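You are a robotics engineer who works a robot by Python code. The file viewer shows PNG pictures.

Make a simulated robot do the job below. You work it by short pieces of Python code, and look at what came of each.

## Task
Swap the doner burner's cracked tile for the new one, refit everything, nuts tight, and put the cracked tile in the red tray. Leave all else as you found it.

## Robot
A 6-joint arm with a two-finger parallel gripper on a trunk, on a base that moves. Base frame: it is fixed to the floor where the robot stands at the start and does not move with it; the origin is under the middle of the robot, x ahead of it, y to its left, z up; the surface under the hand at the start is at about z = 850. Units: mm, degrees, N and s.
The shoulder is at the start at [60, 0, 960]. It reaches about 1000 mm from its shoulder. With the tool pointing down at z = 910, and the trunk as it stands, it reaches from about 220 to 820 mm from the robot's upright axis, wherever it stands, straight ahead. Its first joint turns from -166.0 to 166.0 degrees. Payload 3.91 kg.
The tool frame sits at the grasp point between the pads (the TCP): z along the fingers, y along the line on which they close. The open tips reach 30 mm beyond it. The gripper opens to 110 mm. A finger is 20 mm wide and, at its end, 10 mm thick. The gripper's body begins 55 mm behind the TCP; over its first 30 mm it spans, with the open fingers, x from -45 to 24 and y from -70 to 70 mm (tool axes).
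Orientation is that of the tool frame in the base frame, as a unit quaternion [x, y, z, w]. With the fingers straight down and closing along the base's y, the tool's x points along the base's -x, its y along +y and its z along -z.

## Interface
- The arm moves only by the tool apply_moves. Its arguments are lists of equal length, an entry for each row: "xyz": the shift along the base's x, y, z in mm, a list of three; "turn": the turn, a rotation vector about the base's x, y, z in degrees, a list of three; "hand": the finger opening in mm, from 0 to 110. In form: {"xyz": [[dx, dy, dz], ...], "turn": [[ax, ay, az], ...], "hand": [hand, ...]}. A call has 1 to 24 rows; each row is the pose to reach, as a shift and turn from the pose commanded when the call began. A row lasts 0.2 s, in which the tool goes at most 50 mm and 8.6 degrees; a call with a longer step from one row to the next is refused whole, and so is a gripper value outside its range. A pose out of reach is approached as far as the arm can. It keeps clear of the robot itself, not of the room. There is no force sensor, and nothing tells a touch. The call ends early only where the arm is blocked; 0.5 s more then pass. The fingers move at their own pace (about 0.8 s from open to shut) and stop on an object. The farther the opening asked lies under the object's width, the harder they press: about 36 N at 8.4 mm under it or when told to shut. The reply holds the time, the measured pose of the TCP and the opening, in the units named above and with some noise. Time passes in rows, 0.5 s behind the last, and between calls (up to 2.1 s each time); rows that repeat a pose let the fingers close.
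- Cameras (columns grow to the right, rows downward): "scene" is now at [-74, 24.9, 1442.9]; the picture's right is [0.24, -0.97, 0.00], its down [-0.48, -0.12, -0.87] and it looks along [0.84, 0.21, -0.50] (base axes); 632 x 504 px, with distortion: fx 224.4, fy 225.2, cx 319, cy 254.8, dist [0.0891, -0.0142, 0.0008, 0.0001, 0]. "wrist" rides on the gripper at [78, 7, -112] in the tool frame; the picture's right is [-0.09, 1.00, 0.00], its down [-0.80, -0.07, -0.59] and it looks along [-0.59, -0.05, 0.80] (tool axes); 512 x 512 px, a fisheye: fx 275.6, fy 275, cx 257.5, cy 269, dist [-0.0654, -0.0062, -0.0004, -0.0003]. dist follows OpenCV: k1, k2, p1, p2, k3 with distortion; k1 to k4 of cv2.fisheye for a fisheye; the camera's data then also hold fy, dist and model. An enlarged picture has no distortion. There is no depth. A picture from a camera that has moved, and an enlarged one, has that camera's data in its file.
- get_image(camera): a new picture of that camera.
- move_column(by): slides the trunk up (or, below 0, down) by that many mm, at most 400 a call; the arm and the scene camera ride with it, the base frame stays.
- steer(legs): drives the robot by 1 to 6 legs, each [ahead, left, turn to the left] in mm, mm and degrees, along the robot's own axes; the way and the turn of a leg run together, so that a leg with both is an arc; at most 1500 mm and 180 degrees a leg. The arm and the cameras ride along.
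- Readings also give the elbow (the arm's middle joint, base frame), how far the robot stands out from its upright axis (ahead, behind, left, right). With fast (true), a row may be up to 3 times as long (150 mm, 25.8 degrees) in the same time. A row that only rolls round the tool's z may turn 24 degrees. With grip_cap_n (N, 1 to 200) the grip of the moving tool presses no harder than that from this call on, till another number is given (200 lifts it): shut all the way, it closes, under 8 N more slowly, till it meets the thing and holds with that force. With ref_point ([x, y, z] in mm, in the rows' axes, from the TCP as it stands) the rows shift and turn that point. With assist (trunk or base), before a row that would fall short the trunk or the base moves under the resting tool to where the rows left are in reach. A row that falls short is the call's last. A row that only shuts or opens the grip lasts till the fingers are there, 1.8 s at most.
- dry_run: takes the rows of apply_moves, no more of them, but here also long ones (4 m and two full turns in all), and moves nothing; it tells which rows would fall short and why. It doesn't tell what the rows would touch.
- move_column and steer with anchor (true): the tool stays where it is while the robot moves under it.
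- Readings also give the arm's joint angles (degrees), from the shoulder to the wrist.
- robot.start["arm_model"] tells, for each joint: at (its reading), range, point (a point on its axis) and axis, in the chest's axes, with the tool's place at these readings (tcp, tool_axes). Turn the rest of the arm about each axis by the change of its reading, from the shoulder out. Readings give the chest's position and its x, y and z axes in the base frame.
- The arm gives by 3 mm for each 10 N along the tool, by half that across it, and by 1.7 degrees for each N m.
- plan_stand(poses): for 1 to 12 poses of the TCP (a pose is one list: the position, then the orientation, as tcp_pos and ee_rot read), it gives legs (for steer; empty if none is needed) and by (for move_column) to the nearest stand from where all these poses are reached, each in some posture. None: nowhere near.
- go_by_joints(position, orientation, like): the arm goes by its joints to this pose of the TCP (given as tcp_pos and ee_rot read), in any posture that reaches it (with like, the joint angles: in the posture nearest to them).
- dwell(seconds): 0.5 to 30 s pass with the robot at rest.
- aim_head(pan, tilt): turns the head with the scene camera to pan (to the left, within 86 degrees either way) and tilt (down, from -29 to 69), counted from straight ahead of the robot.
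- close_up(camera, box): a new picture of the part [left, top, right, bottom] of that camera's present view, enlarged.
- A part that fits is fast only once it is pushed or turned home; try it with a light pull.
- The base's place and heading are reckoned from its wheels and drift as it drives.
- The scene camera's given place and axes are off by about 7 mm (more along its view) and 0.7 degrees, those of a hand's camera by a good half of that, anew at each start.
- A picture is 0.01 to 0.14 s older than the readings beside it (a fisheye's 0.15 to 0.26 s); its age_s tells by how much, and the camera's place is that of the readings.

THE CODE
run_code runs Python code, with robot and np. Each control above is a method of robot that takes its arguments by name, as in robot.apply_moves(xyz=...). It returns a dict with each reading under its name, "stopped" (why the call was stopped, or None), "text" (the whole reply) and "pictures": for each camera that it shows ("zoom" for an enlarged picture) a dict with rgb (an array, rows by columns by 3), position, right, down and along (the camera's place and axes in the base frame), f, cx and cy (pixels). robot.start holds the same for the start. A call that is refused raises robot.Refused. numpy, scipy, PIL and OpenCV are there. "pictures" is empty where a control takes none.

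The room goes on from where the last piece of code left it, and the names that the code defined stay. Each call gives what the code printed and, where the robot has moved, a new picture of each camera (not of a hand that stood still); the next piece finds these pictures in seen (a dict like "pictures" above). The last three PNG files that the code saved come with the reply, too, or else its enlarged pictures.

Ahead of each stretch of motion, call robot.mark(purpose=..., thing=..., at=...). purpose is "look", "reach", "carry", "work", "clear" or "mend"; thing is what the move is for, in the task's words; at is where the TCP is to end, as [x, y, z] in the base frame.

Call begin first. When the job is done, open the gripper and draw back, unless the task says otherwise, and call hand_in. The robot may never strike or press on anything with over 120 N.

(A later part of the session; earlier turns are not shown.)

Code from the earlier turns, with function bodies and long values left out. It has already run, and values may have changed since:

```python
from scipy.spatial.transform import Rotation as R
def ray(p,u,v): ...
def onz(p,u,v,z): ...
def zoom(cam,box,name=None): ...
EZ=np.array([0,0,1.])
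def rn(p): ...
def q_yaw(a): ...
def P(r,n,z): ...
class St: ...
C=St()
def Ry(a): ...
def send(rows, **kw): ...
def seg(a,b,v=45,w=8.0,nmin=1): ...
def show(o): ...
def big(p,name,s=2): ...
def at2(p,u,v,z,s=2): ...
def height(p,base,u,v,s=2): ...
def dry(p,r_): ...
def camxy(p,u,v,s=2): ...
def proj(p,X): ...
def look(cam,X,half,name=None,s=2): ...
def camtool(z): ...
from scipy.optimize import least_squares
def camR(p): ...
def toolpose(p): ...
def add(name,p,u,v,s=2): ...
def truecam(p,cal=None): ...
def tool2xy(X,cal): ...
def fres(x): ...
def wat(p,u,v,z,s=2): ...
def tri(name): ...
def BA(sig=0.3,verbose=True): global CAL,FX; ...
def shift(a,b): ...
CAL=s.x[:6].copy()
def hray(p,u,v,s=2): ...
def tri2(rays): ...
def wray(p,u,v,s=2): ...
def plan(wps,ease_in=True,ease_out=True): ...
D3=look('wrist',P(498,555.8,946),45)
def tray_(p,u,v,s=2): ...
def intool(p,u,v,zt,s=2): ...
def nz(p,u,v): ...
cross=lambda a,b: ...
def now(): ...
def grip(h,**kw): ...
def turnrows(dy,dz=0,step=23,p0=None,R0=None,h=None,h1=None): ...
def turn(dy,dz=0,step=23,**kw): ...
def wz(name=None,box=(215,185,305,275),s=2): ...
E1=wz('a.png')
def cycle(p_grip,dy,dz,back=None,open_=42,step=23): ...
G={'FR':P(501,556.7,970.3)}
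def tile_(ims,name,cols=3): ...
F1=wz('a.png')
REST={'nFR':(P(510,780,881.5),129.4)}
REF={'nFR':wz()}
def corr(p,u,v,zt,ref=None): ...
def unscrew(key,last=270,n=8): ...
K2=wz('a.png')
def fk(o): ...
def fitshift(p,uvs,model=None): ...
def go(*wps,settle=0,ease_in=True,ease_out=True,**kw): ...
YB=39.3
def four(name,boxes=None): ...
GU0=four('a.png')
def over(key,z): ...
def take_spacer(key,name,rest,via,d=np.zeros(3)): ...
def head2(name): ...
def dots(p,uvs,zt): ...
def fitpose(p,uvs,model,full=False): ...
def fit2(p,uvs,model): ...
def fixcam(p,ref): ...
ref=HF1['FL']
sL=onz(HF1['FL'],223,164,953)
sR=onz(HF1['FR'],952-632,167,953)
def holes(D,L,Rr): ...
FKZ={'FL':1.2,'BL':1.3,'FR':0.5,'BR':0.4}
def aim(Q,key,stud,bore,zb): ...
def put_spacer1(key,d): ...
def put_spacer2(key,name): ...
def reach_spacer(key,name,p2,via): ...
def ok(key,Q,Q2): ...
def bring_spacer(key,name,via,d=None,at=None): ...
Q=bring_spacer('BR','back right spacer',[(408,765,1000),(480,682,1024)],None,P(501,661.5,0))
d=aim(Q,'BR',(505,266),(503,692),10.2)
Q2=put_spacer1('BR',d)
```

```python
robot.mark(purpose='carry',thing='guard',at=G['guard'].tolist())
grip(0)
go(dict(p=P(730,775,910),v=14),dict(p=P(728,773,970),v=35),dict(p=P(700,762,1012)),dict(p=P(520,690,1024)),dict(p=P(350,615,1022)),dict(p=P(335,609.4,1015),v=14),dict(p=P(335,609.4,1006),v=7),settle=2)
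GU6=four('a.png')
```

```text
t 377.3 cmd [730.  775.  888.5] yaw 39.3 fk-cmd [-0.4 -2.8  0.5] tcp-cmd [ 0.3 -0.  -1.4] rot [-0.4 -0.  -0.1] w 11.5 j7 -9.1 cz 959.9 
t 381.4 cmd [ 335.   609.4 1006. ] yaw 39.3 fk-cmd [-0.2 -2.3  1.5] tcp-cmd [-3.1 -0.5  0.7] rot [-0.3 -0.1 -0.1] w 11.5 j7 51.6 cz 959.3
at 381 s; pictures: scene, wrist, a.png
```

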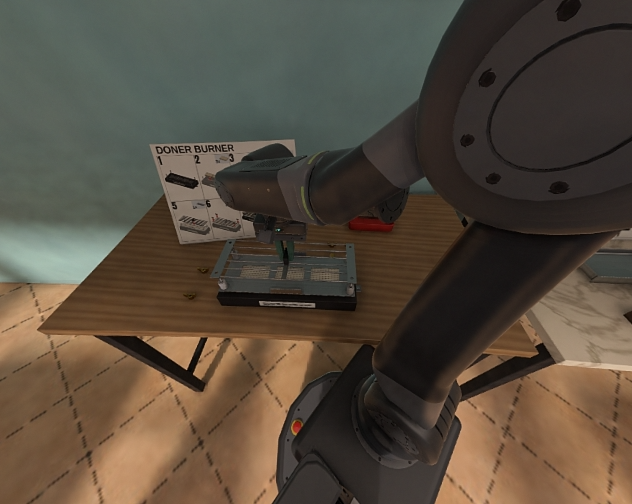

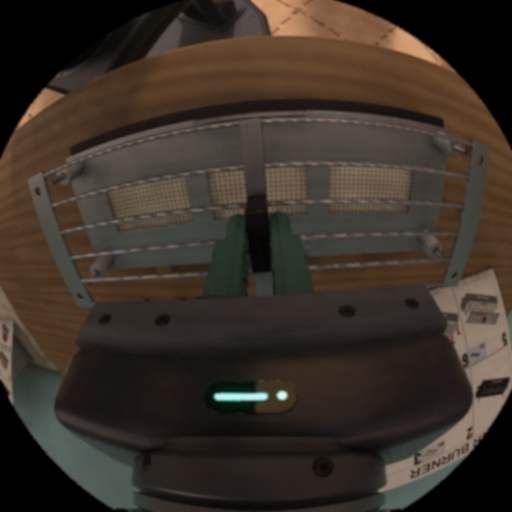

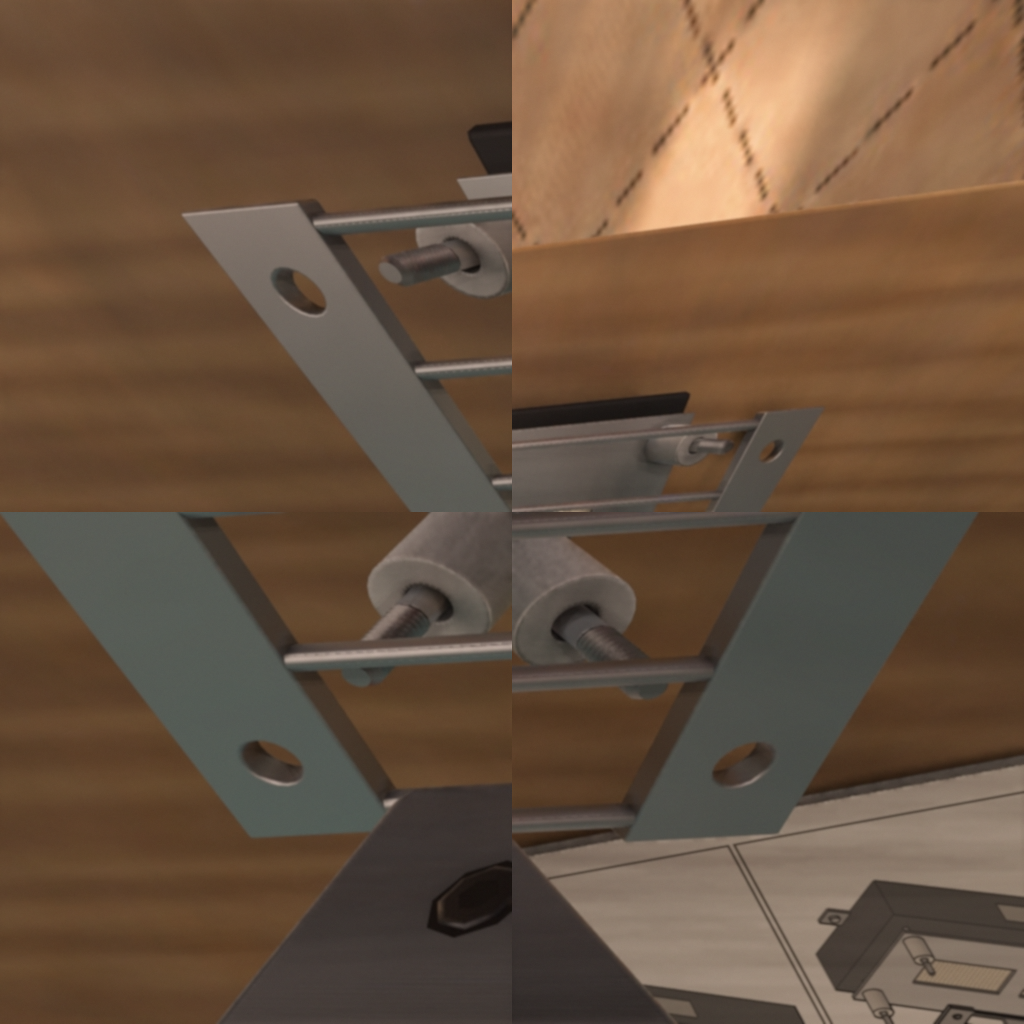

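```python
OFF={'FR':(0,0),'FL':(512,0),'BR':(0,512),'BL':(512,512)}
def fit4(D0,uv0,zt,D1,uv1,full=False):
    M=[intool(D0[k],uv0[k][0]-OFF[k][0],uv0[k][1]-OFF[k][1],zt,s=1) for k in OFF]
    xy=[camxy(D1[k],uv1[k][0]-OFF[k][0],uv1[k][1]-OFF[k][1],1) for k in OFF]
    def T(x): return [R.from_rotvec(np.r_[x[4:6] if full else [0,0],x[3]],degrees=True).apply(X)+x[:3] for X in M]
    f=lambda x:np.ravel([(tool2xy(X,CAL)-q)*D1[k]['f'] for X,q,k in zip(T(x),xy,OFF)])
    s_=least_squares(f,np.zeros(6 if full else 4));print(s_.x.round(2),s_.fun.round(1));return s_.x
c0={'FR':(189,215),'FL':(828,407),'BR':(257,835),'BL':(635,843)};t0={'FR':(223,314),'FL':(812,453),'BR':(208,840),'BL':(832,834)}
c1={'FR':(182,214),'FL':(823,407),'BR':(251,837),'BL':(626,841)};t1={'FR':(390,272),'FL':(727,447),'BR':(360,676),'BL':(649,688)}
xg=fit4(GU0,c0,34.7,GU6,c1);xs=fit4(GU0,t0,20.0,GU6,t1);fit4(GU0,t0,20.0,GU6,t1,True)
e=xs-xg;d=C.R.apply([e[0],e[1],0]);print(rn(d),'dz',e[2],'dyaw',-e[3])
```

```text
[ 0.1  -1.32  0.17 -0.06] [ 0.9  2.1  1.2 -0.5 -1.4 -2.   0.3  0.5]
[-0.48 -1.7  33.85 -0.25] [ 2.3  1.  -2.3 -1.  -2.2 -0.7  1.4  0.3]
[-0.87 -0.41 33.56 -0.04  0.32  0.58] [-0.1  0.3 -0.5  0.7 -0.1 -0.3  0.3 -0.2]
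[0.4 0.6 0. ] dz 33.6816992855476 dyaw 0.19437520600538757
at 381 s; pictures: none, as the robot has not moved
```

```python
BH4={'FL':(203,265,235,291),'FR':(336,270,368,296),'BL':(217,234,249,260),'BR':(334,238,366,264)}
HG={k:zoom('scene',b) for k,b in BH4.items()};tile_([HG[k]['rgb'] for k in BH4],'a.png',2)
```

```text
at 381 s; pictures: a.png
```

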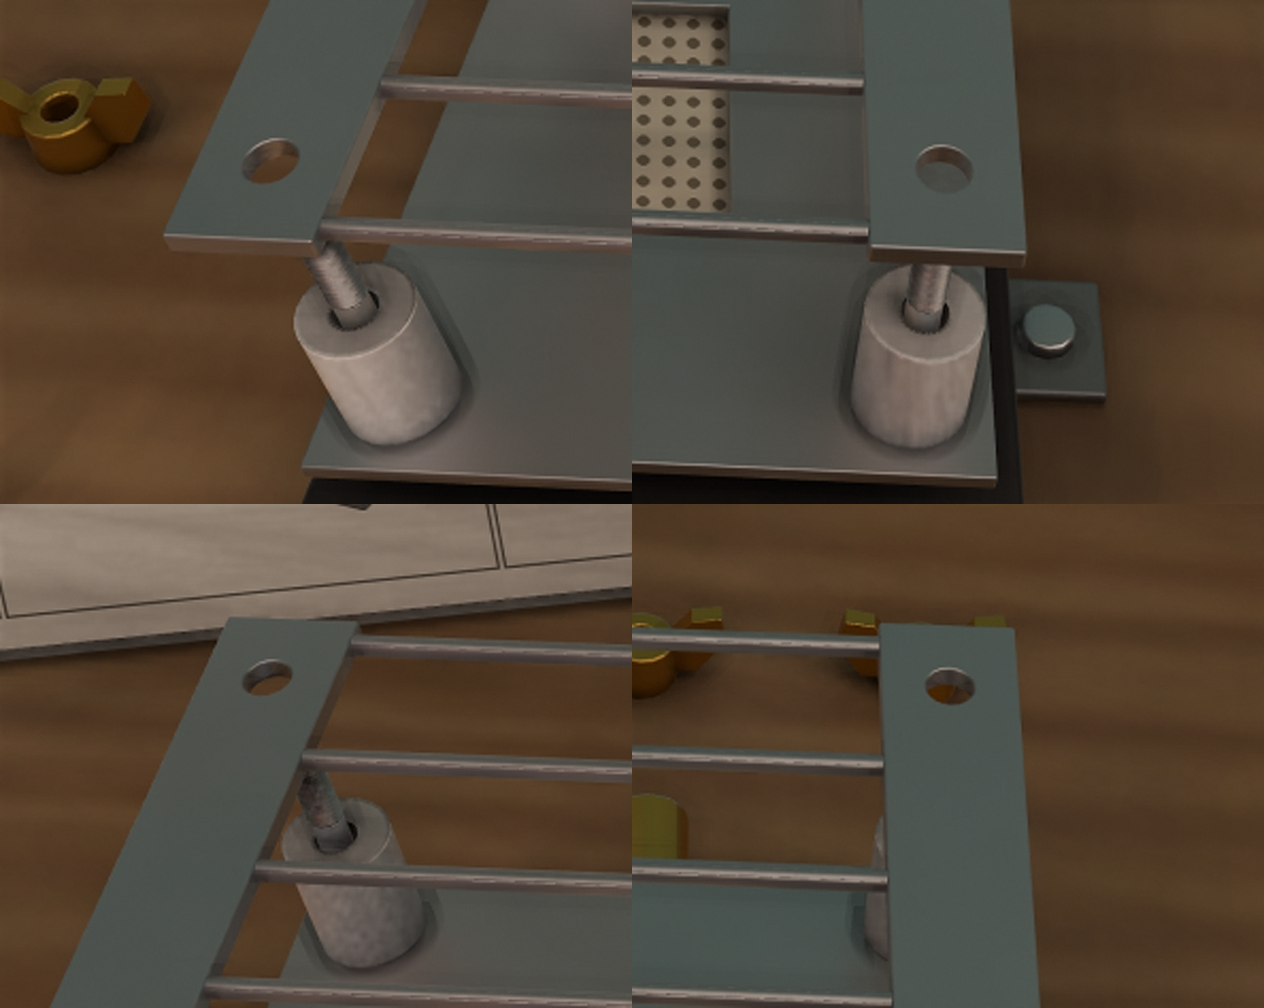

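```python
hp={'FL':(271,161),'FR':(312,168),'BL':(267,173),'BR':(318,182)}
sp={'FL':sL,'FR':sR,'BL':P(172.6,662.0,953),'BR':P(502.1,659.8,953)}
for z in (971,972,973):
    print(z,[(k,rn(onz(fixcam(HG[k],ref),*hp[k],z)-sp[k])[:2]) for k in hp])
```

```text
971 [('FL', array([-1.7,  0.7])), ('FR', array([-0.7,  0.2])), ('BL', array([-1.1,  0.4])), ('BR', array([-0.5,  0.4]))]
972 [('FL', array([-1.1, -0.1])), ('FR', array([-0.8, -0.5])), ('BL', array([-0.5, -0.5])), ('BR', array([-0.7, -0.5]))]
973 [('FL', array([-0.5, -0.8])), ('FR', array([-1. , -1.2])), ('BL', array([ 0.1, -1.5])), ('BR', array([-0.8, -1.5]))]
at 381 s; pictures: none, as the robot has not moved
```

```python
pg=P(335.7,609.9,0)
go(dict(p=pg+EZ*996,R=Ry(YB+0.1),v=8),dict(p=pg+EZ*983,v=4),settle=1)
GU7=four('a.png')
```

```text
t 383.3 cmd [335.7 609.9 983. ] yaw 39.4 fk-cmd [-0.  -2.5  0.8] tcp-cmd [-1.4 -0.1 -0.7] rot [-0.3 -0.1 -0.2] w 11.5 j7 51.4 cz 959.3
at 383 s; pictures: scene, wrist, a.png
```

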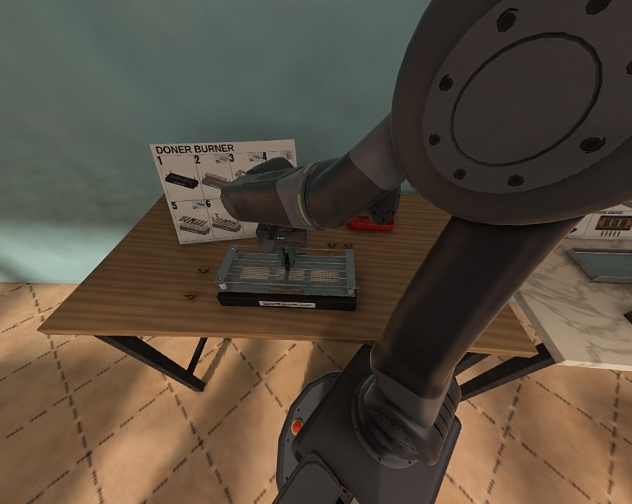

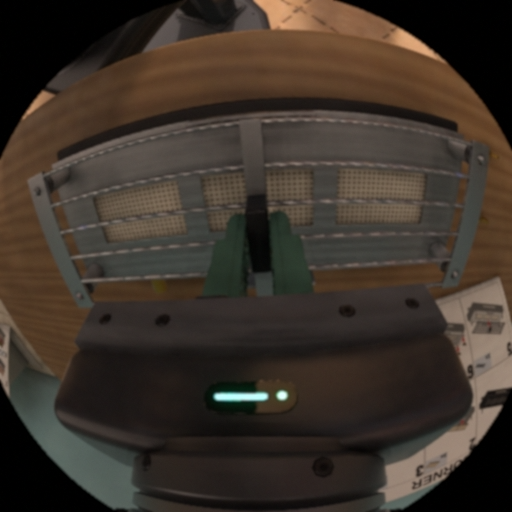

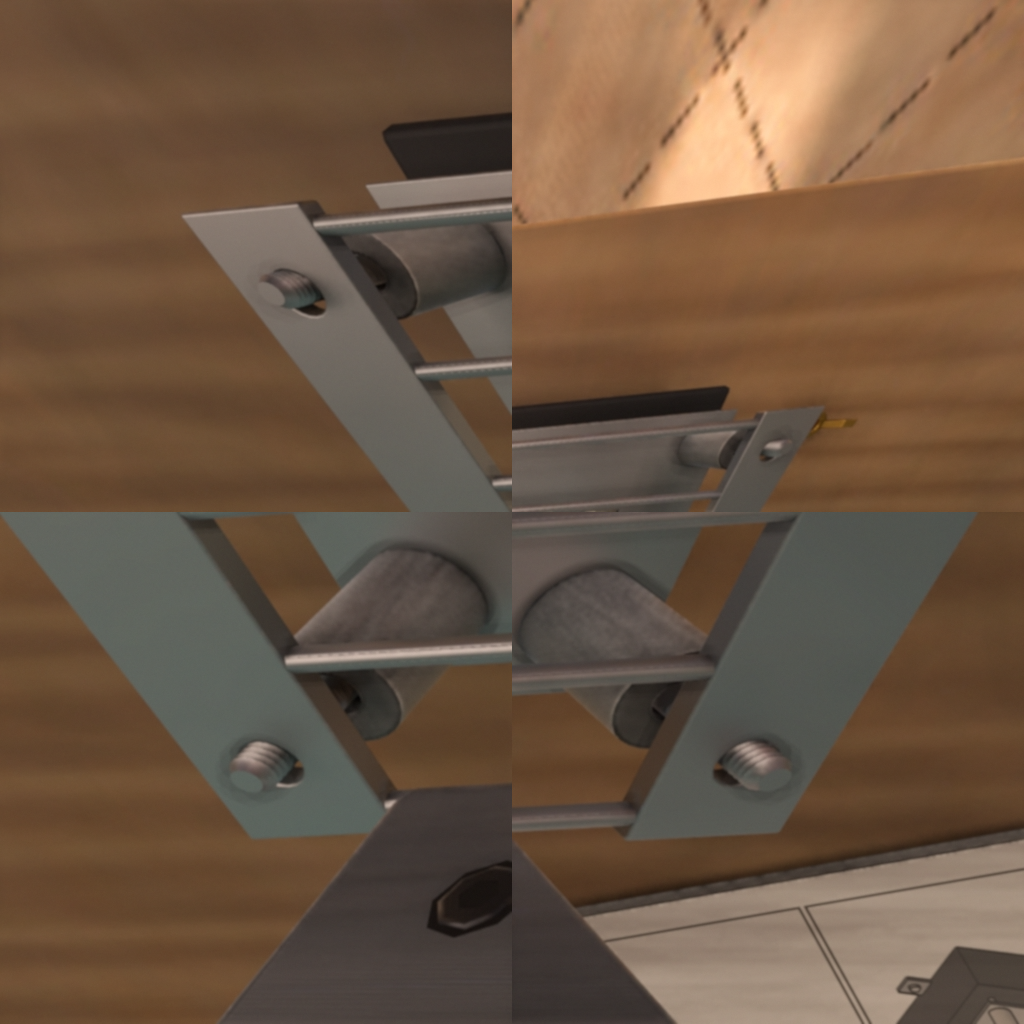

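```python
pg=P(335.4,609.0,0)
go(dict(p=pg+EZ*972.2,v=4),settle=1)
robot.mark(purpose='clear',thing='guard',at=(pg+EZ*1005).tolist())
grip(40);GU8=four('a.png')
pr=REST['nBR'][0]
robot.mark(purpose='reach',thing='back right wing nut',at=pr.tolist())
go(dict(p=pg+EZ*1005,v=25),dict(p=P(365,660,1015),R=Ry(70),w=15,h=42),dict(p=P(440,760,985),R=Ry(115),w=15),dict(p=pr+EZ*50,R=Ry(129.4),w=15),dict(p=pr+EZ*20,v=25),dict(p=pr+EZ*0.8,v=10),fast=True,settle=1)
Q=wz();tile_([REF['nBR']['rgb'],Q['rgb']],'b.png',2);big(Q,'c.png')
```

```text
t 385.3 cmd [335.4 609.  972.2] yaw 39.4 fk-cmd [-0.6 -2.2  1.5] tcp-cmd [-2.7 -1.   1.1] rot [-0.3  0.  -0.2] w 11.5 j7 51.5 cz 959.3 
t 386.1 cmd [335.4 609.  972.2] yaw 39.4 fk-cmd [-0.7 -2.1 -0.3] tcp-cmd [-2.4 -0.3 -0.9] rot [-0.4 -0.  -0.2] w 40.4 j7 51.4 cz 959.3 
t 389.9 cmd [455.  780.  882.3] yaw 129.4 fk-cmd [-0.6 -3.5  1.4] tcp-cmd [-1.4 -1.2 -0.5] rot [ 0.1  0.2 -0.2] w 41.4 j7 -65.9 cz 959.9
at 390 s; pictures: scene, wrist, a.png, b.png, c.png
```

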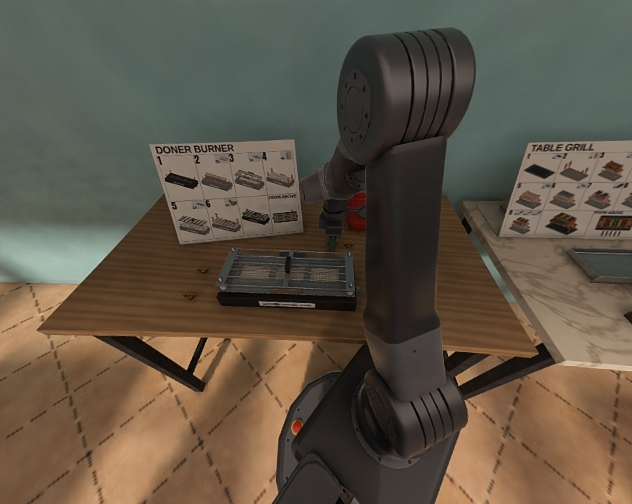

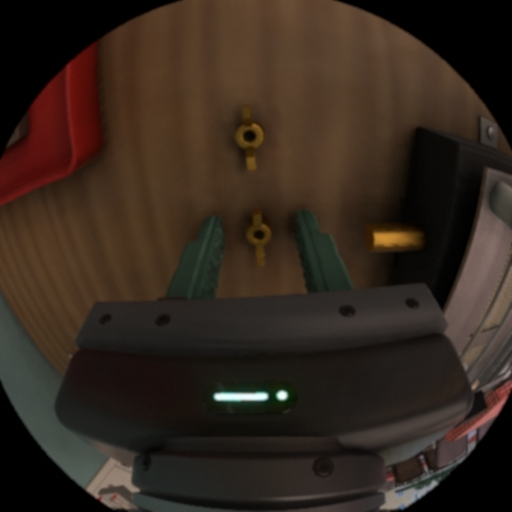

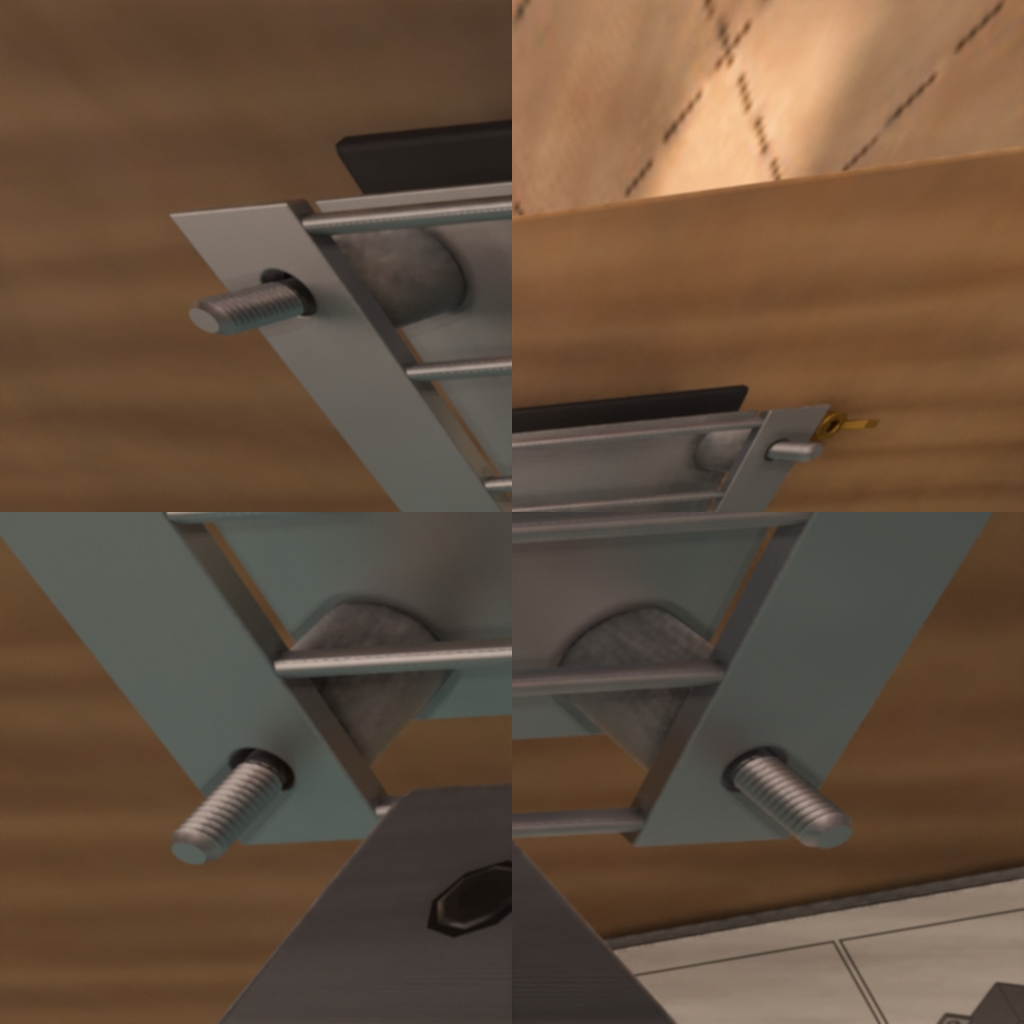

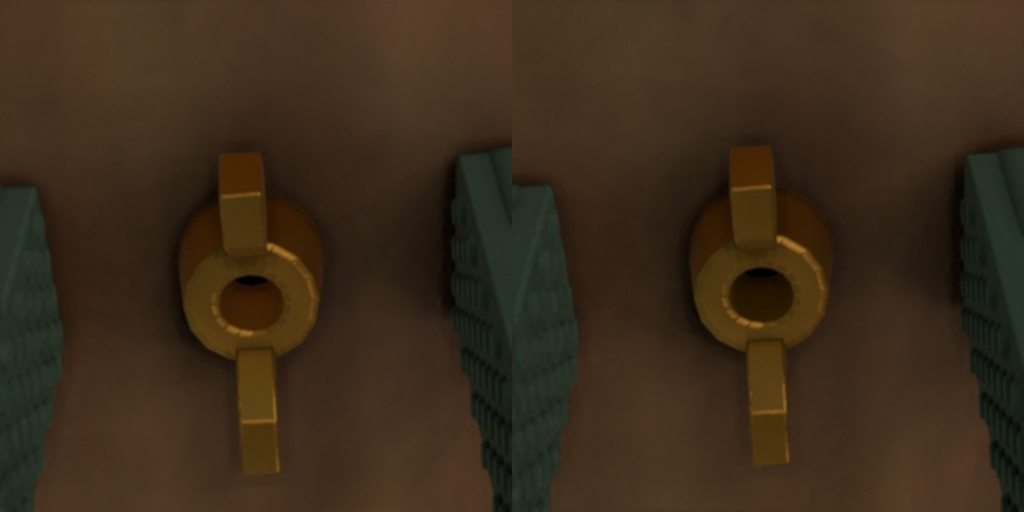

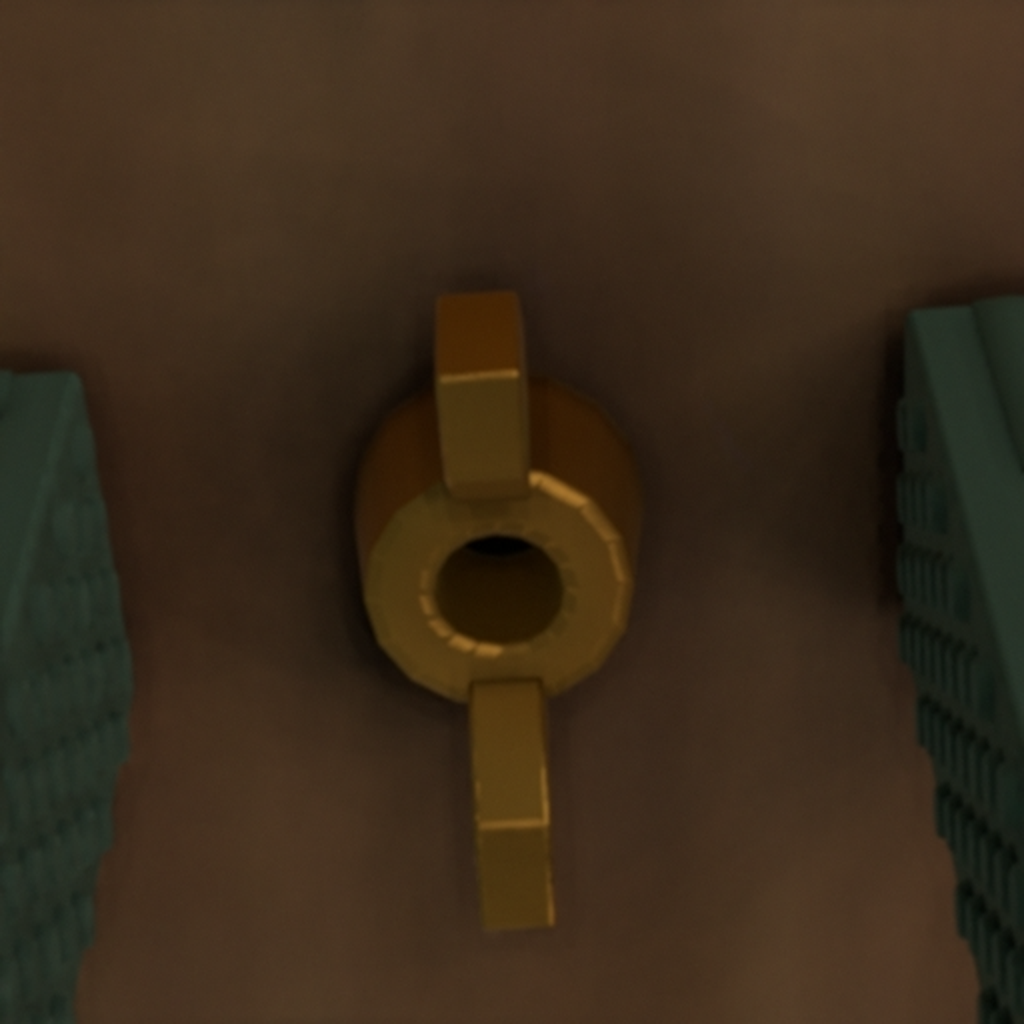

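```python
def bring_nut(key,name,Q,uvs,via,at):
    d=fitshift(Q,uvs+[None]);p0=C.p+d*[1,1,0];p0[2]+=float(np.clip(d[2],-0.8,0.8))
    robot.mark(purpose='carry',thing=name,at=[float(at[0]),float(at[1]),974.5])
    send([(p0,C.R,34),(p0,C.R,4)]);now();f=lambda z:np.array([at[0],at[1],z])
    go(dict(p=p0+EZ*35,v=25),dict(p=P(*via[0]),R=Ry(160),w=15),dict(p=P(*via[1]),R=Ry(205),w=15),dict(p=f(1026),R=Ry(219.4),v=30,w=10),dict(p=f(1018),v=8),fast=True,settle=2)
    return wz('a.png',box=(210,170,310,270))
Q=bring_nut('BR','back right wing nut',Q,[(476,293),(518,928)],[(462,765,1000),(492,682,1026)],P(501,661.7,0))
```

```text
tool shift [-0.74 -0.27  0.44] world [-0.7  0.3 -0.4] res [-2.5  0.2  2.7 -0.2]
t 391.1 cmd [454.3 780.3 881.9] yaw 129.4 fk-cmd [-1.1 -3.6  1.6] tcp-cmd [-1.  -1.2 -0.7] rot [ 0.1 -0.  -0.2] w 13.7 j7 -65.6 cz 959.9 
t 394.0 cmd [ 501.   661.7 1018. ] yaw -140.6 fk-cmd [-1.2 -2.8  0.7] tcp-cmd [-1.8 -0.9 -0.6] rot [ 0.1  0.  -0.1] w 13.7 j7 -154.6 cz 960.0
at 394 s; pictures: scene, wrist, a.png
```

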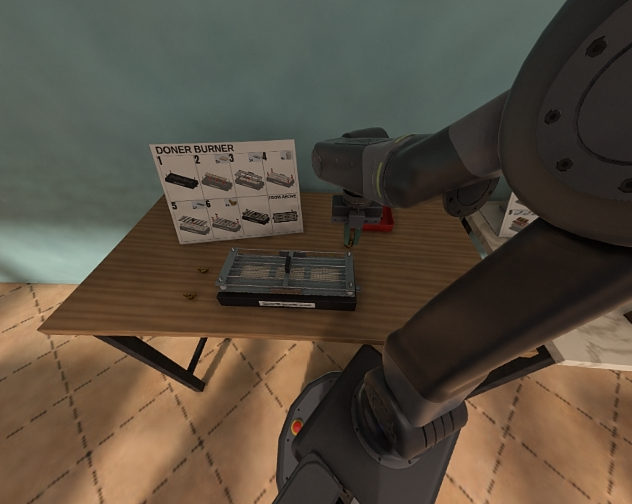

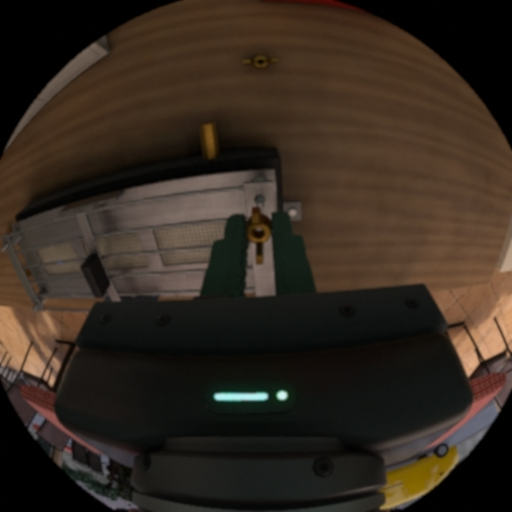

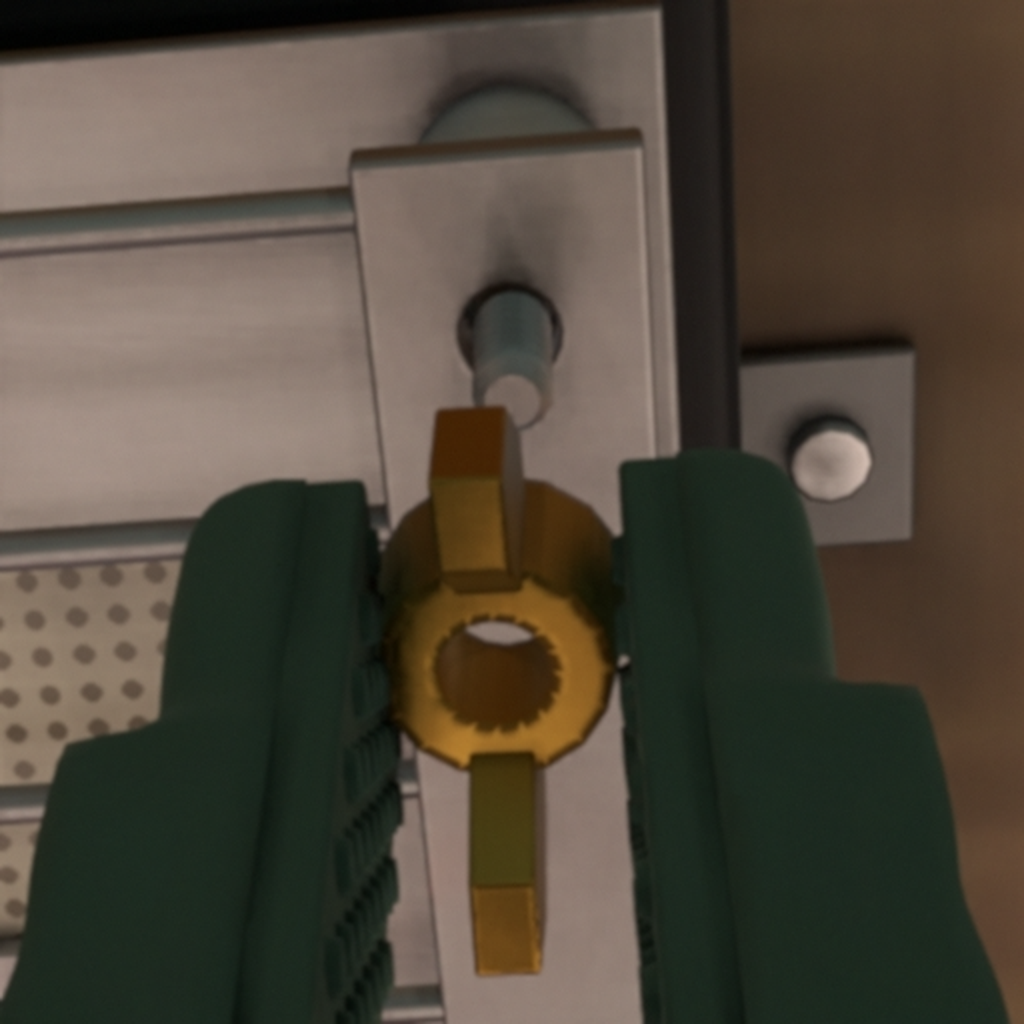

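```python
print('wing tops',intool(Q,467,480,14).round(2),intool(Q,508,973,14).round(2),'hub top',intool(Q,497,672,22.3).round(2))
print('ref wing tops',intool(E1,479,361,14).round(2),intool(E1,525,921,14).round(2),'hub',intool(E1,503,578,22.3).round(2))
print('ref F1',intool(F1,481,350,14).round(2),intool(F1,525,905,14).round(2),'hub',intool(F1,503,565,22.3).round(2))
zs=17.3+(C.p[2]+(C.fk-C.p)[2]-FKZ['BR']-970.4);print('stud',intool(Q,514,401,zs).round(2),'hole',intool(Q,511,332,zs+14.5).round(2))
Hn=look('scene',P(502,660,985),12,'b.png')
```

```text
wing tops [16.55 -0.8  14.  ] [-15.11  -1.08  14.  ] hub top [ 0.5  -0.48 22.3 ]
ref wing tops [16.07 -0.05 14.  ] [-15.8   -0.26  14.  ] hub [ 1.00e-02 -1.50e-01  2.23e+01]
ref F1 [16.6   0.09 14.  ] [-14.77  -0.18  14.  ] hub [ 0.77 -0.1  22.3 ]
stud [-1.46  0.67 65.18] hole [-2.15  0.49 79.68]
at 394 s; pictures: b.png
```

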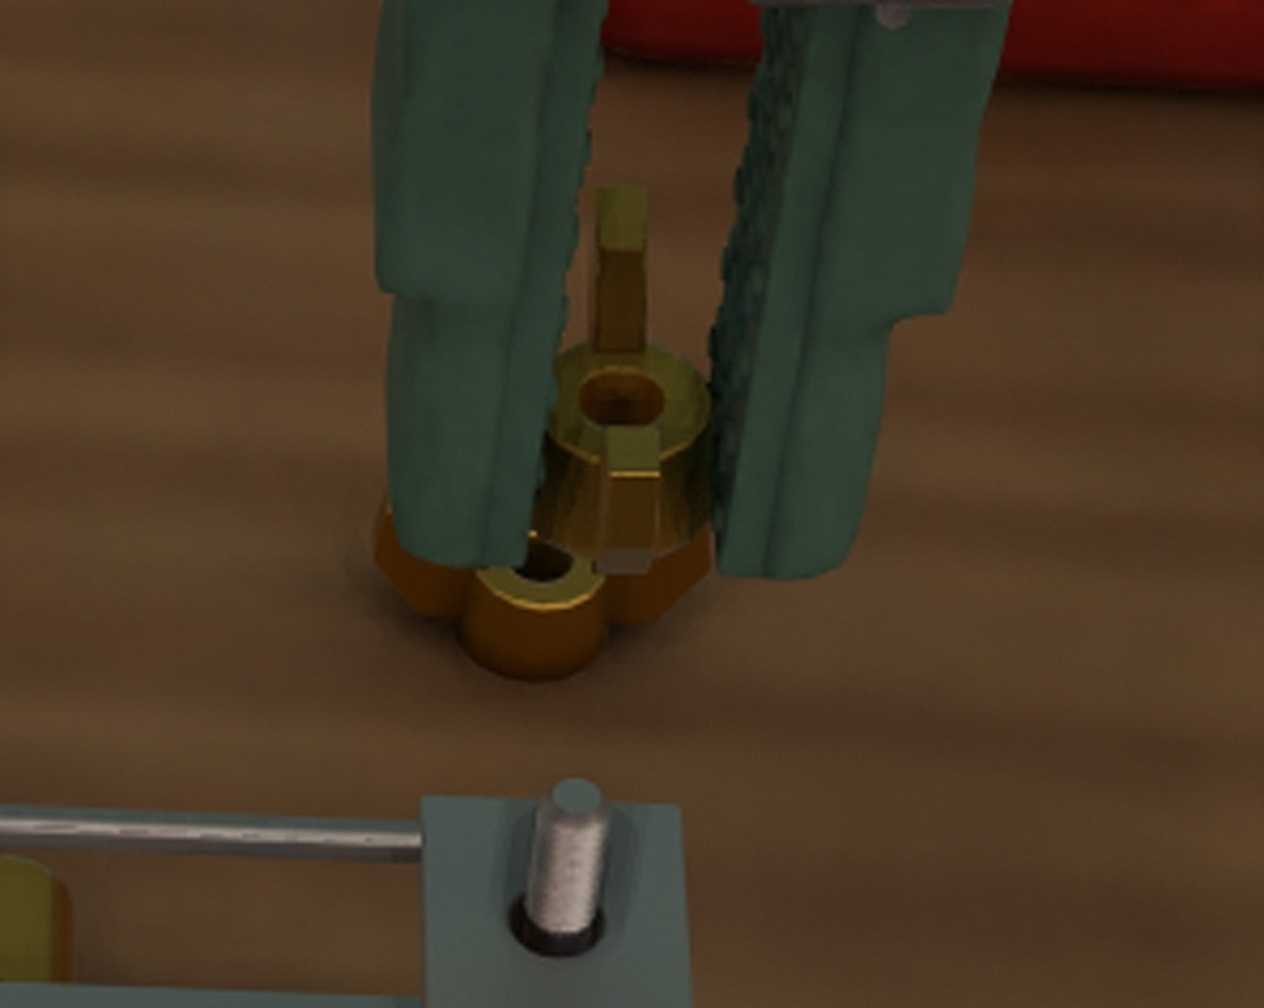

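```python
def cross_check(Q,Hn,wst,wbore,hst,hbore,zb=22.3):
    b=intool(Q,*wbore,zb);S=at2(Hn,*hst,953);best=None
    for dz in np.arange(5,50,0.1):
        ew=Q['cmd'][1].apply(intool(Q,*wst,zb+dz)-b);eh=S-at2(Hn,*hbore,953+dz);m=np.linalg.norm((ew-eh)[:2])
        if best is None or m<best[0]: best=(m,dz,ew,eh)
    m,dz,ew,eh=best;print('miss',round(m,2),'dz',round(dz,1),'wrist',rn(ew),'head',rn(eh));e=(ew+eh)/2;e[2]=0;return e,dz
e,dz=cross_check(Q,Hn,(514,401),(497,672),(577,797),(621,397))
for zt in (74,77,80): print(zt,np.linalg.norm(intool(Q,350,166,zt)-intool(Q,643,146,zt)))
print(np.linalg.norm(intool(K2,289,232,39.5)-intool(K2,686,190,39.5)),np.linalg.norm(intool(D3,247,257,33.6)-intool(D3,294,611,33.6)))
```

```text
miss 0.28 dz 43.4 wrist [  1.1  -2.2 -43.4] head [  0.9  -2.1 -43.4]
74 20.875157722443127
77 21.2111166241487
80 21.547075525854275
21.378534022653678 21.48913733667711
at 394 s; pictures: none, as the robot has not moved
```

```python
p=C.p+e
go(dict(p=p-EZ*15,v=12),dict(p=p-EZ*31,v=8),settle=1)
Q2=wz('a.png',box=(210,170,310,270));Hn2=look('scene',P(502,660,960),12,'b.png')
```

```text
t 395.7 cmd [502.  659.6 987. ] yaw -140.6 fk-cmd [ 0.1 -2.7  0.6] tcp-cmd [-0.  -0.5  0.2] rot [ 0.1  0.  -0.1] w 13.7 j7 -154.7 cz 960.0
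at 396 s; pictures: scene, wrist, a.png, b.png
```

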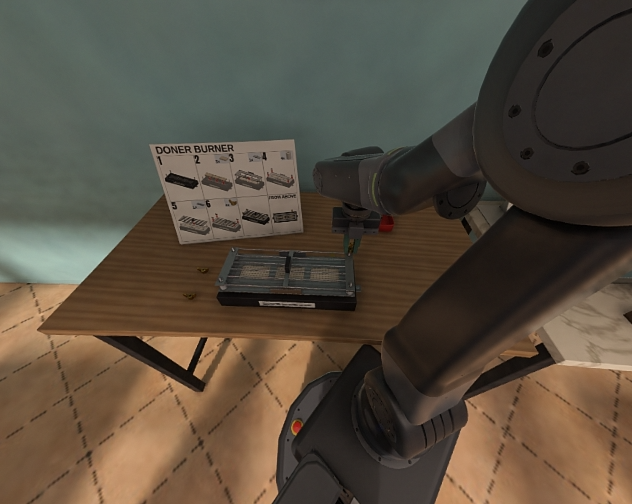

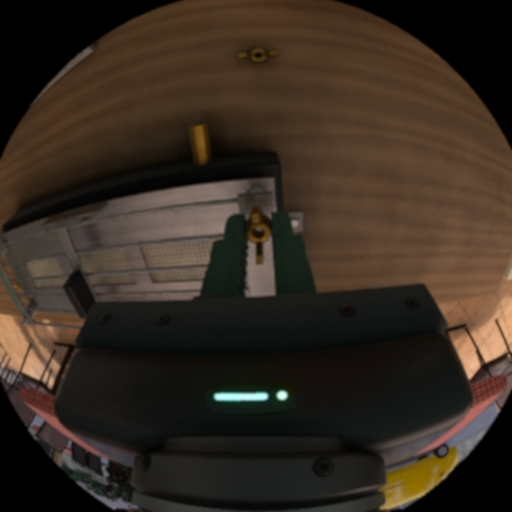

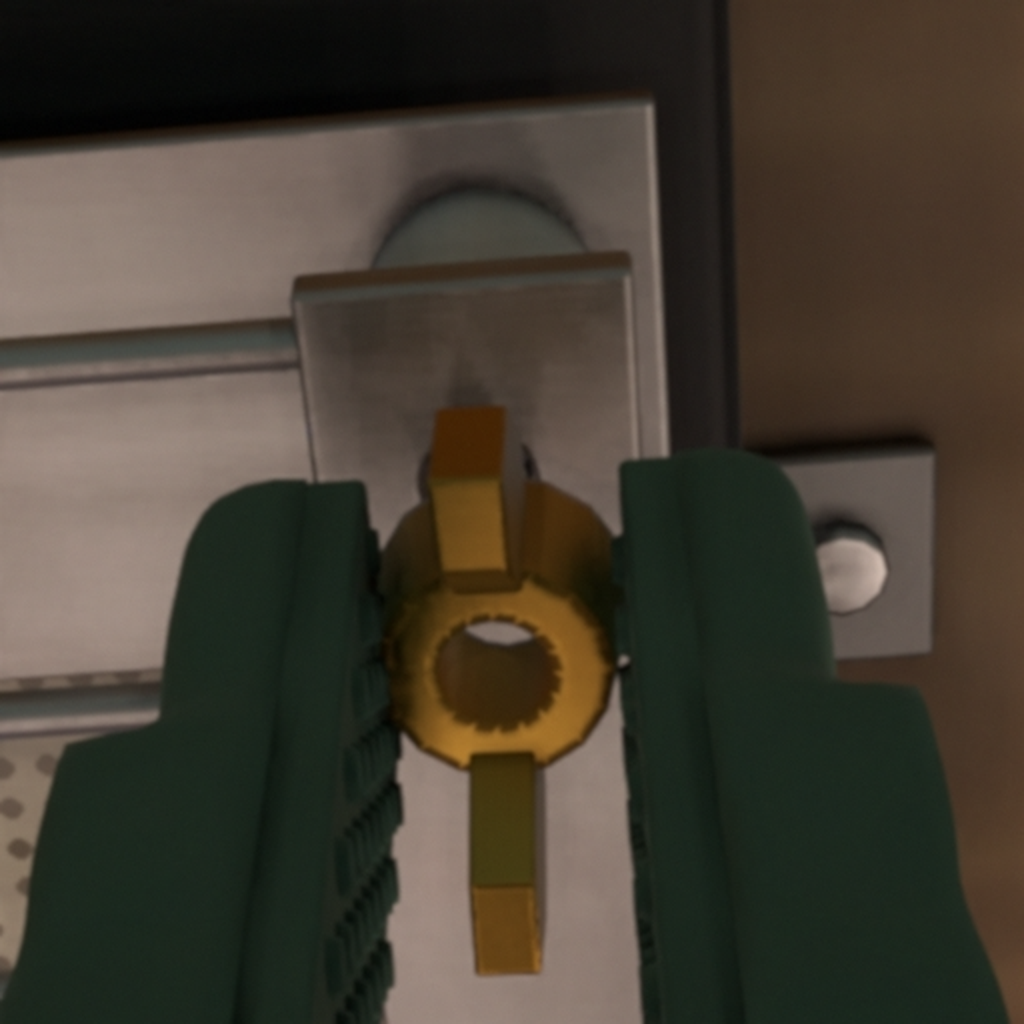

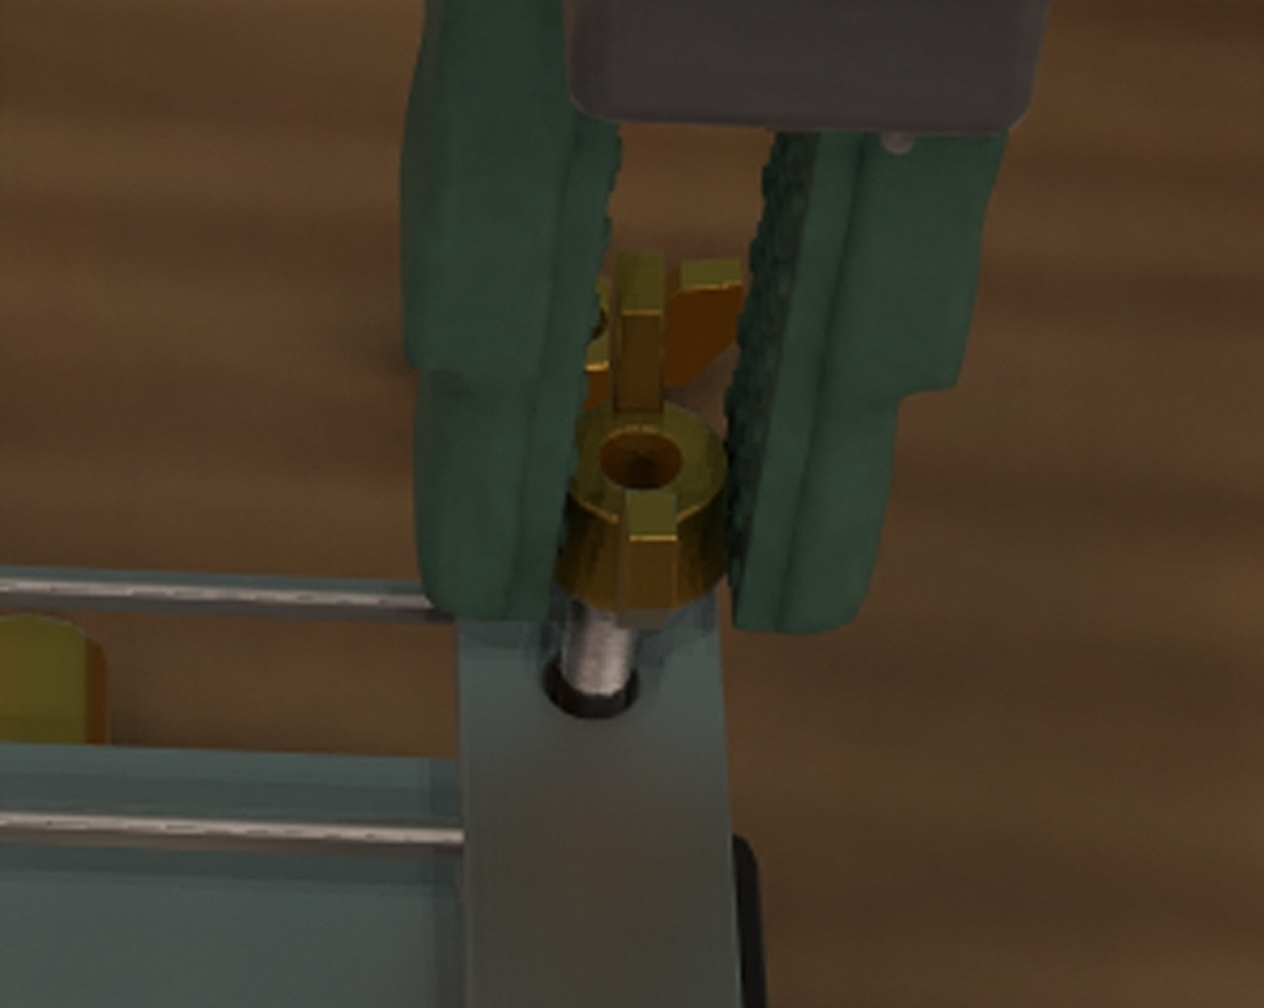

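```python
def track(Q,c0,st0,zs,Q2,c1,base):
    M=[intool(Q,*uv,zs+14.5) for uv in c0];S=intool(Q,*st0,zs)
    f=lambda x:np.ravel([(tool2xy(X+x,CAL)-camxy(Q2,*uv))*Q2['f']*2 for X,uv in zip(M,c1)])
    dzk=-(Q['cmd'][0][2]-Q2['cmd'][0][2])+(fk(Q2['read'])-Q2['cmd'][0])[2]-(fk(Q['read'])-Q['cmd'][0])[2]
    s_=least_squares(lambda x:np.r_[f(x),(x[2]-dzk)/0.7],np.zeros(3));S2=S+s_.x;e=S2-base;d=Q2['cmd'][1].apply([e[0],e[1],0])
    print('shift',s_.x.round(2),'fk dz',round(dzk,1),'stud',S2.round(2),'gap',round(e[2],1),'move',rn(d),s_.fun.round(1));return d,e[2]
d,gap=track(Q,[(350,166),(643,146)],(514,401),65.7,Q2,[(292,296),(632,274)],np.array([0.55,0.0,31.8]))
S=onz(fixcam(Hn,Hn2),(577+.5)/2-.5,(797+.5)/2-.5,953);print('head',rn(S-at2(Hn2,641,459,953+gap+9.5)))
```

```text
shift [  2.46  -2.06 -31.32] fk dz -31.1 stud [ 0.77 -1.4  34.38] gap 2.6 move [-1.4  0.2  0. ] [ 0.3  0.2 -0.3 -0.2 -0.4]
head [ -1.1   0.3 -12.1]
at 396 s; pictures: none, as the robot has not moved
```

```python
p=C.p+P(-1.3,0.25,0)
send([(p-EZ*0.7,C.R,4),(p-EZ*1.5,C.R,4),(p-EZ*4,C.R,4),(p-EZ*6.5,C.R,4),(p-EZ*7,C.R,4),(p-EZ*7,C.R,4)]);now()
Q3=wz('a.png',box=(210,170,310,270));Hn3=look('scene',P(502,660,960),12,'b.png')
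```

```text
t 397.0 cmd [500.7 659.8 980. ] yaw -140.6 fk-cmd [-0.5 -3.1  0.3] tcp-cmd [-2.3 -0.7 -1. ] rot [ 0.1  0.  -0.1] w 13.7 j7 -154.5 cz 960.0
at 397 s; pictures: scene, wrist, a.png, b.png
```

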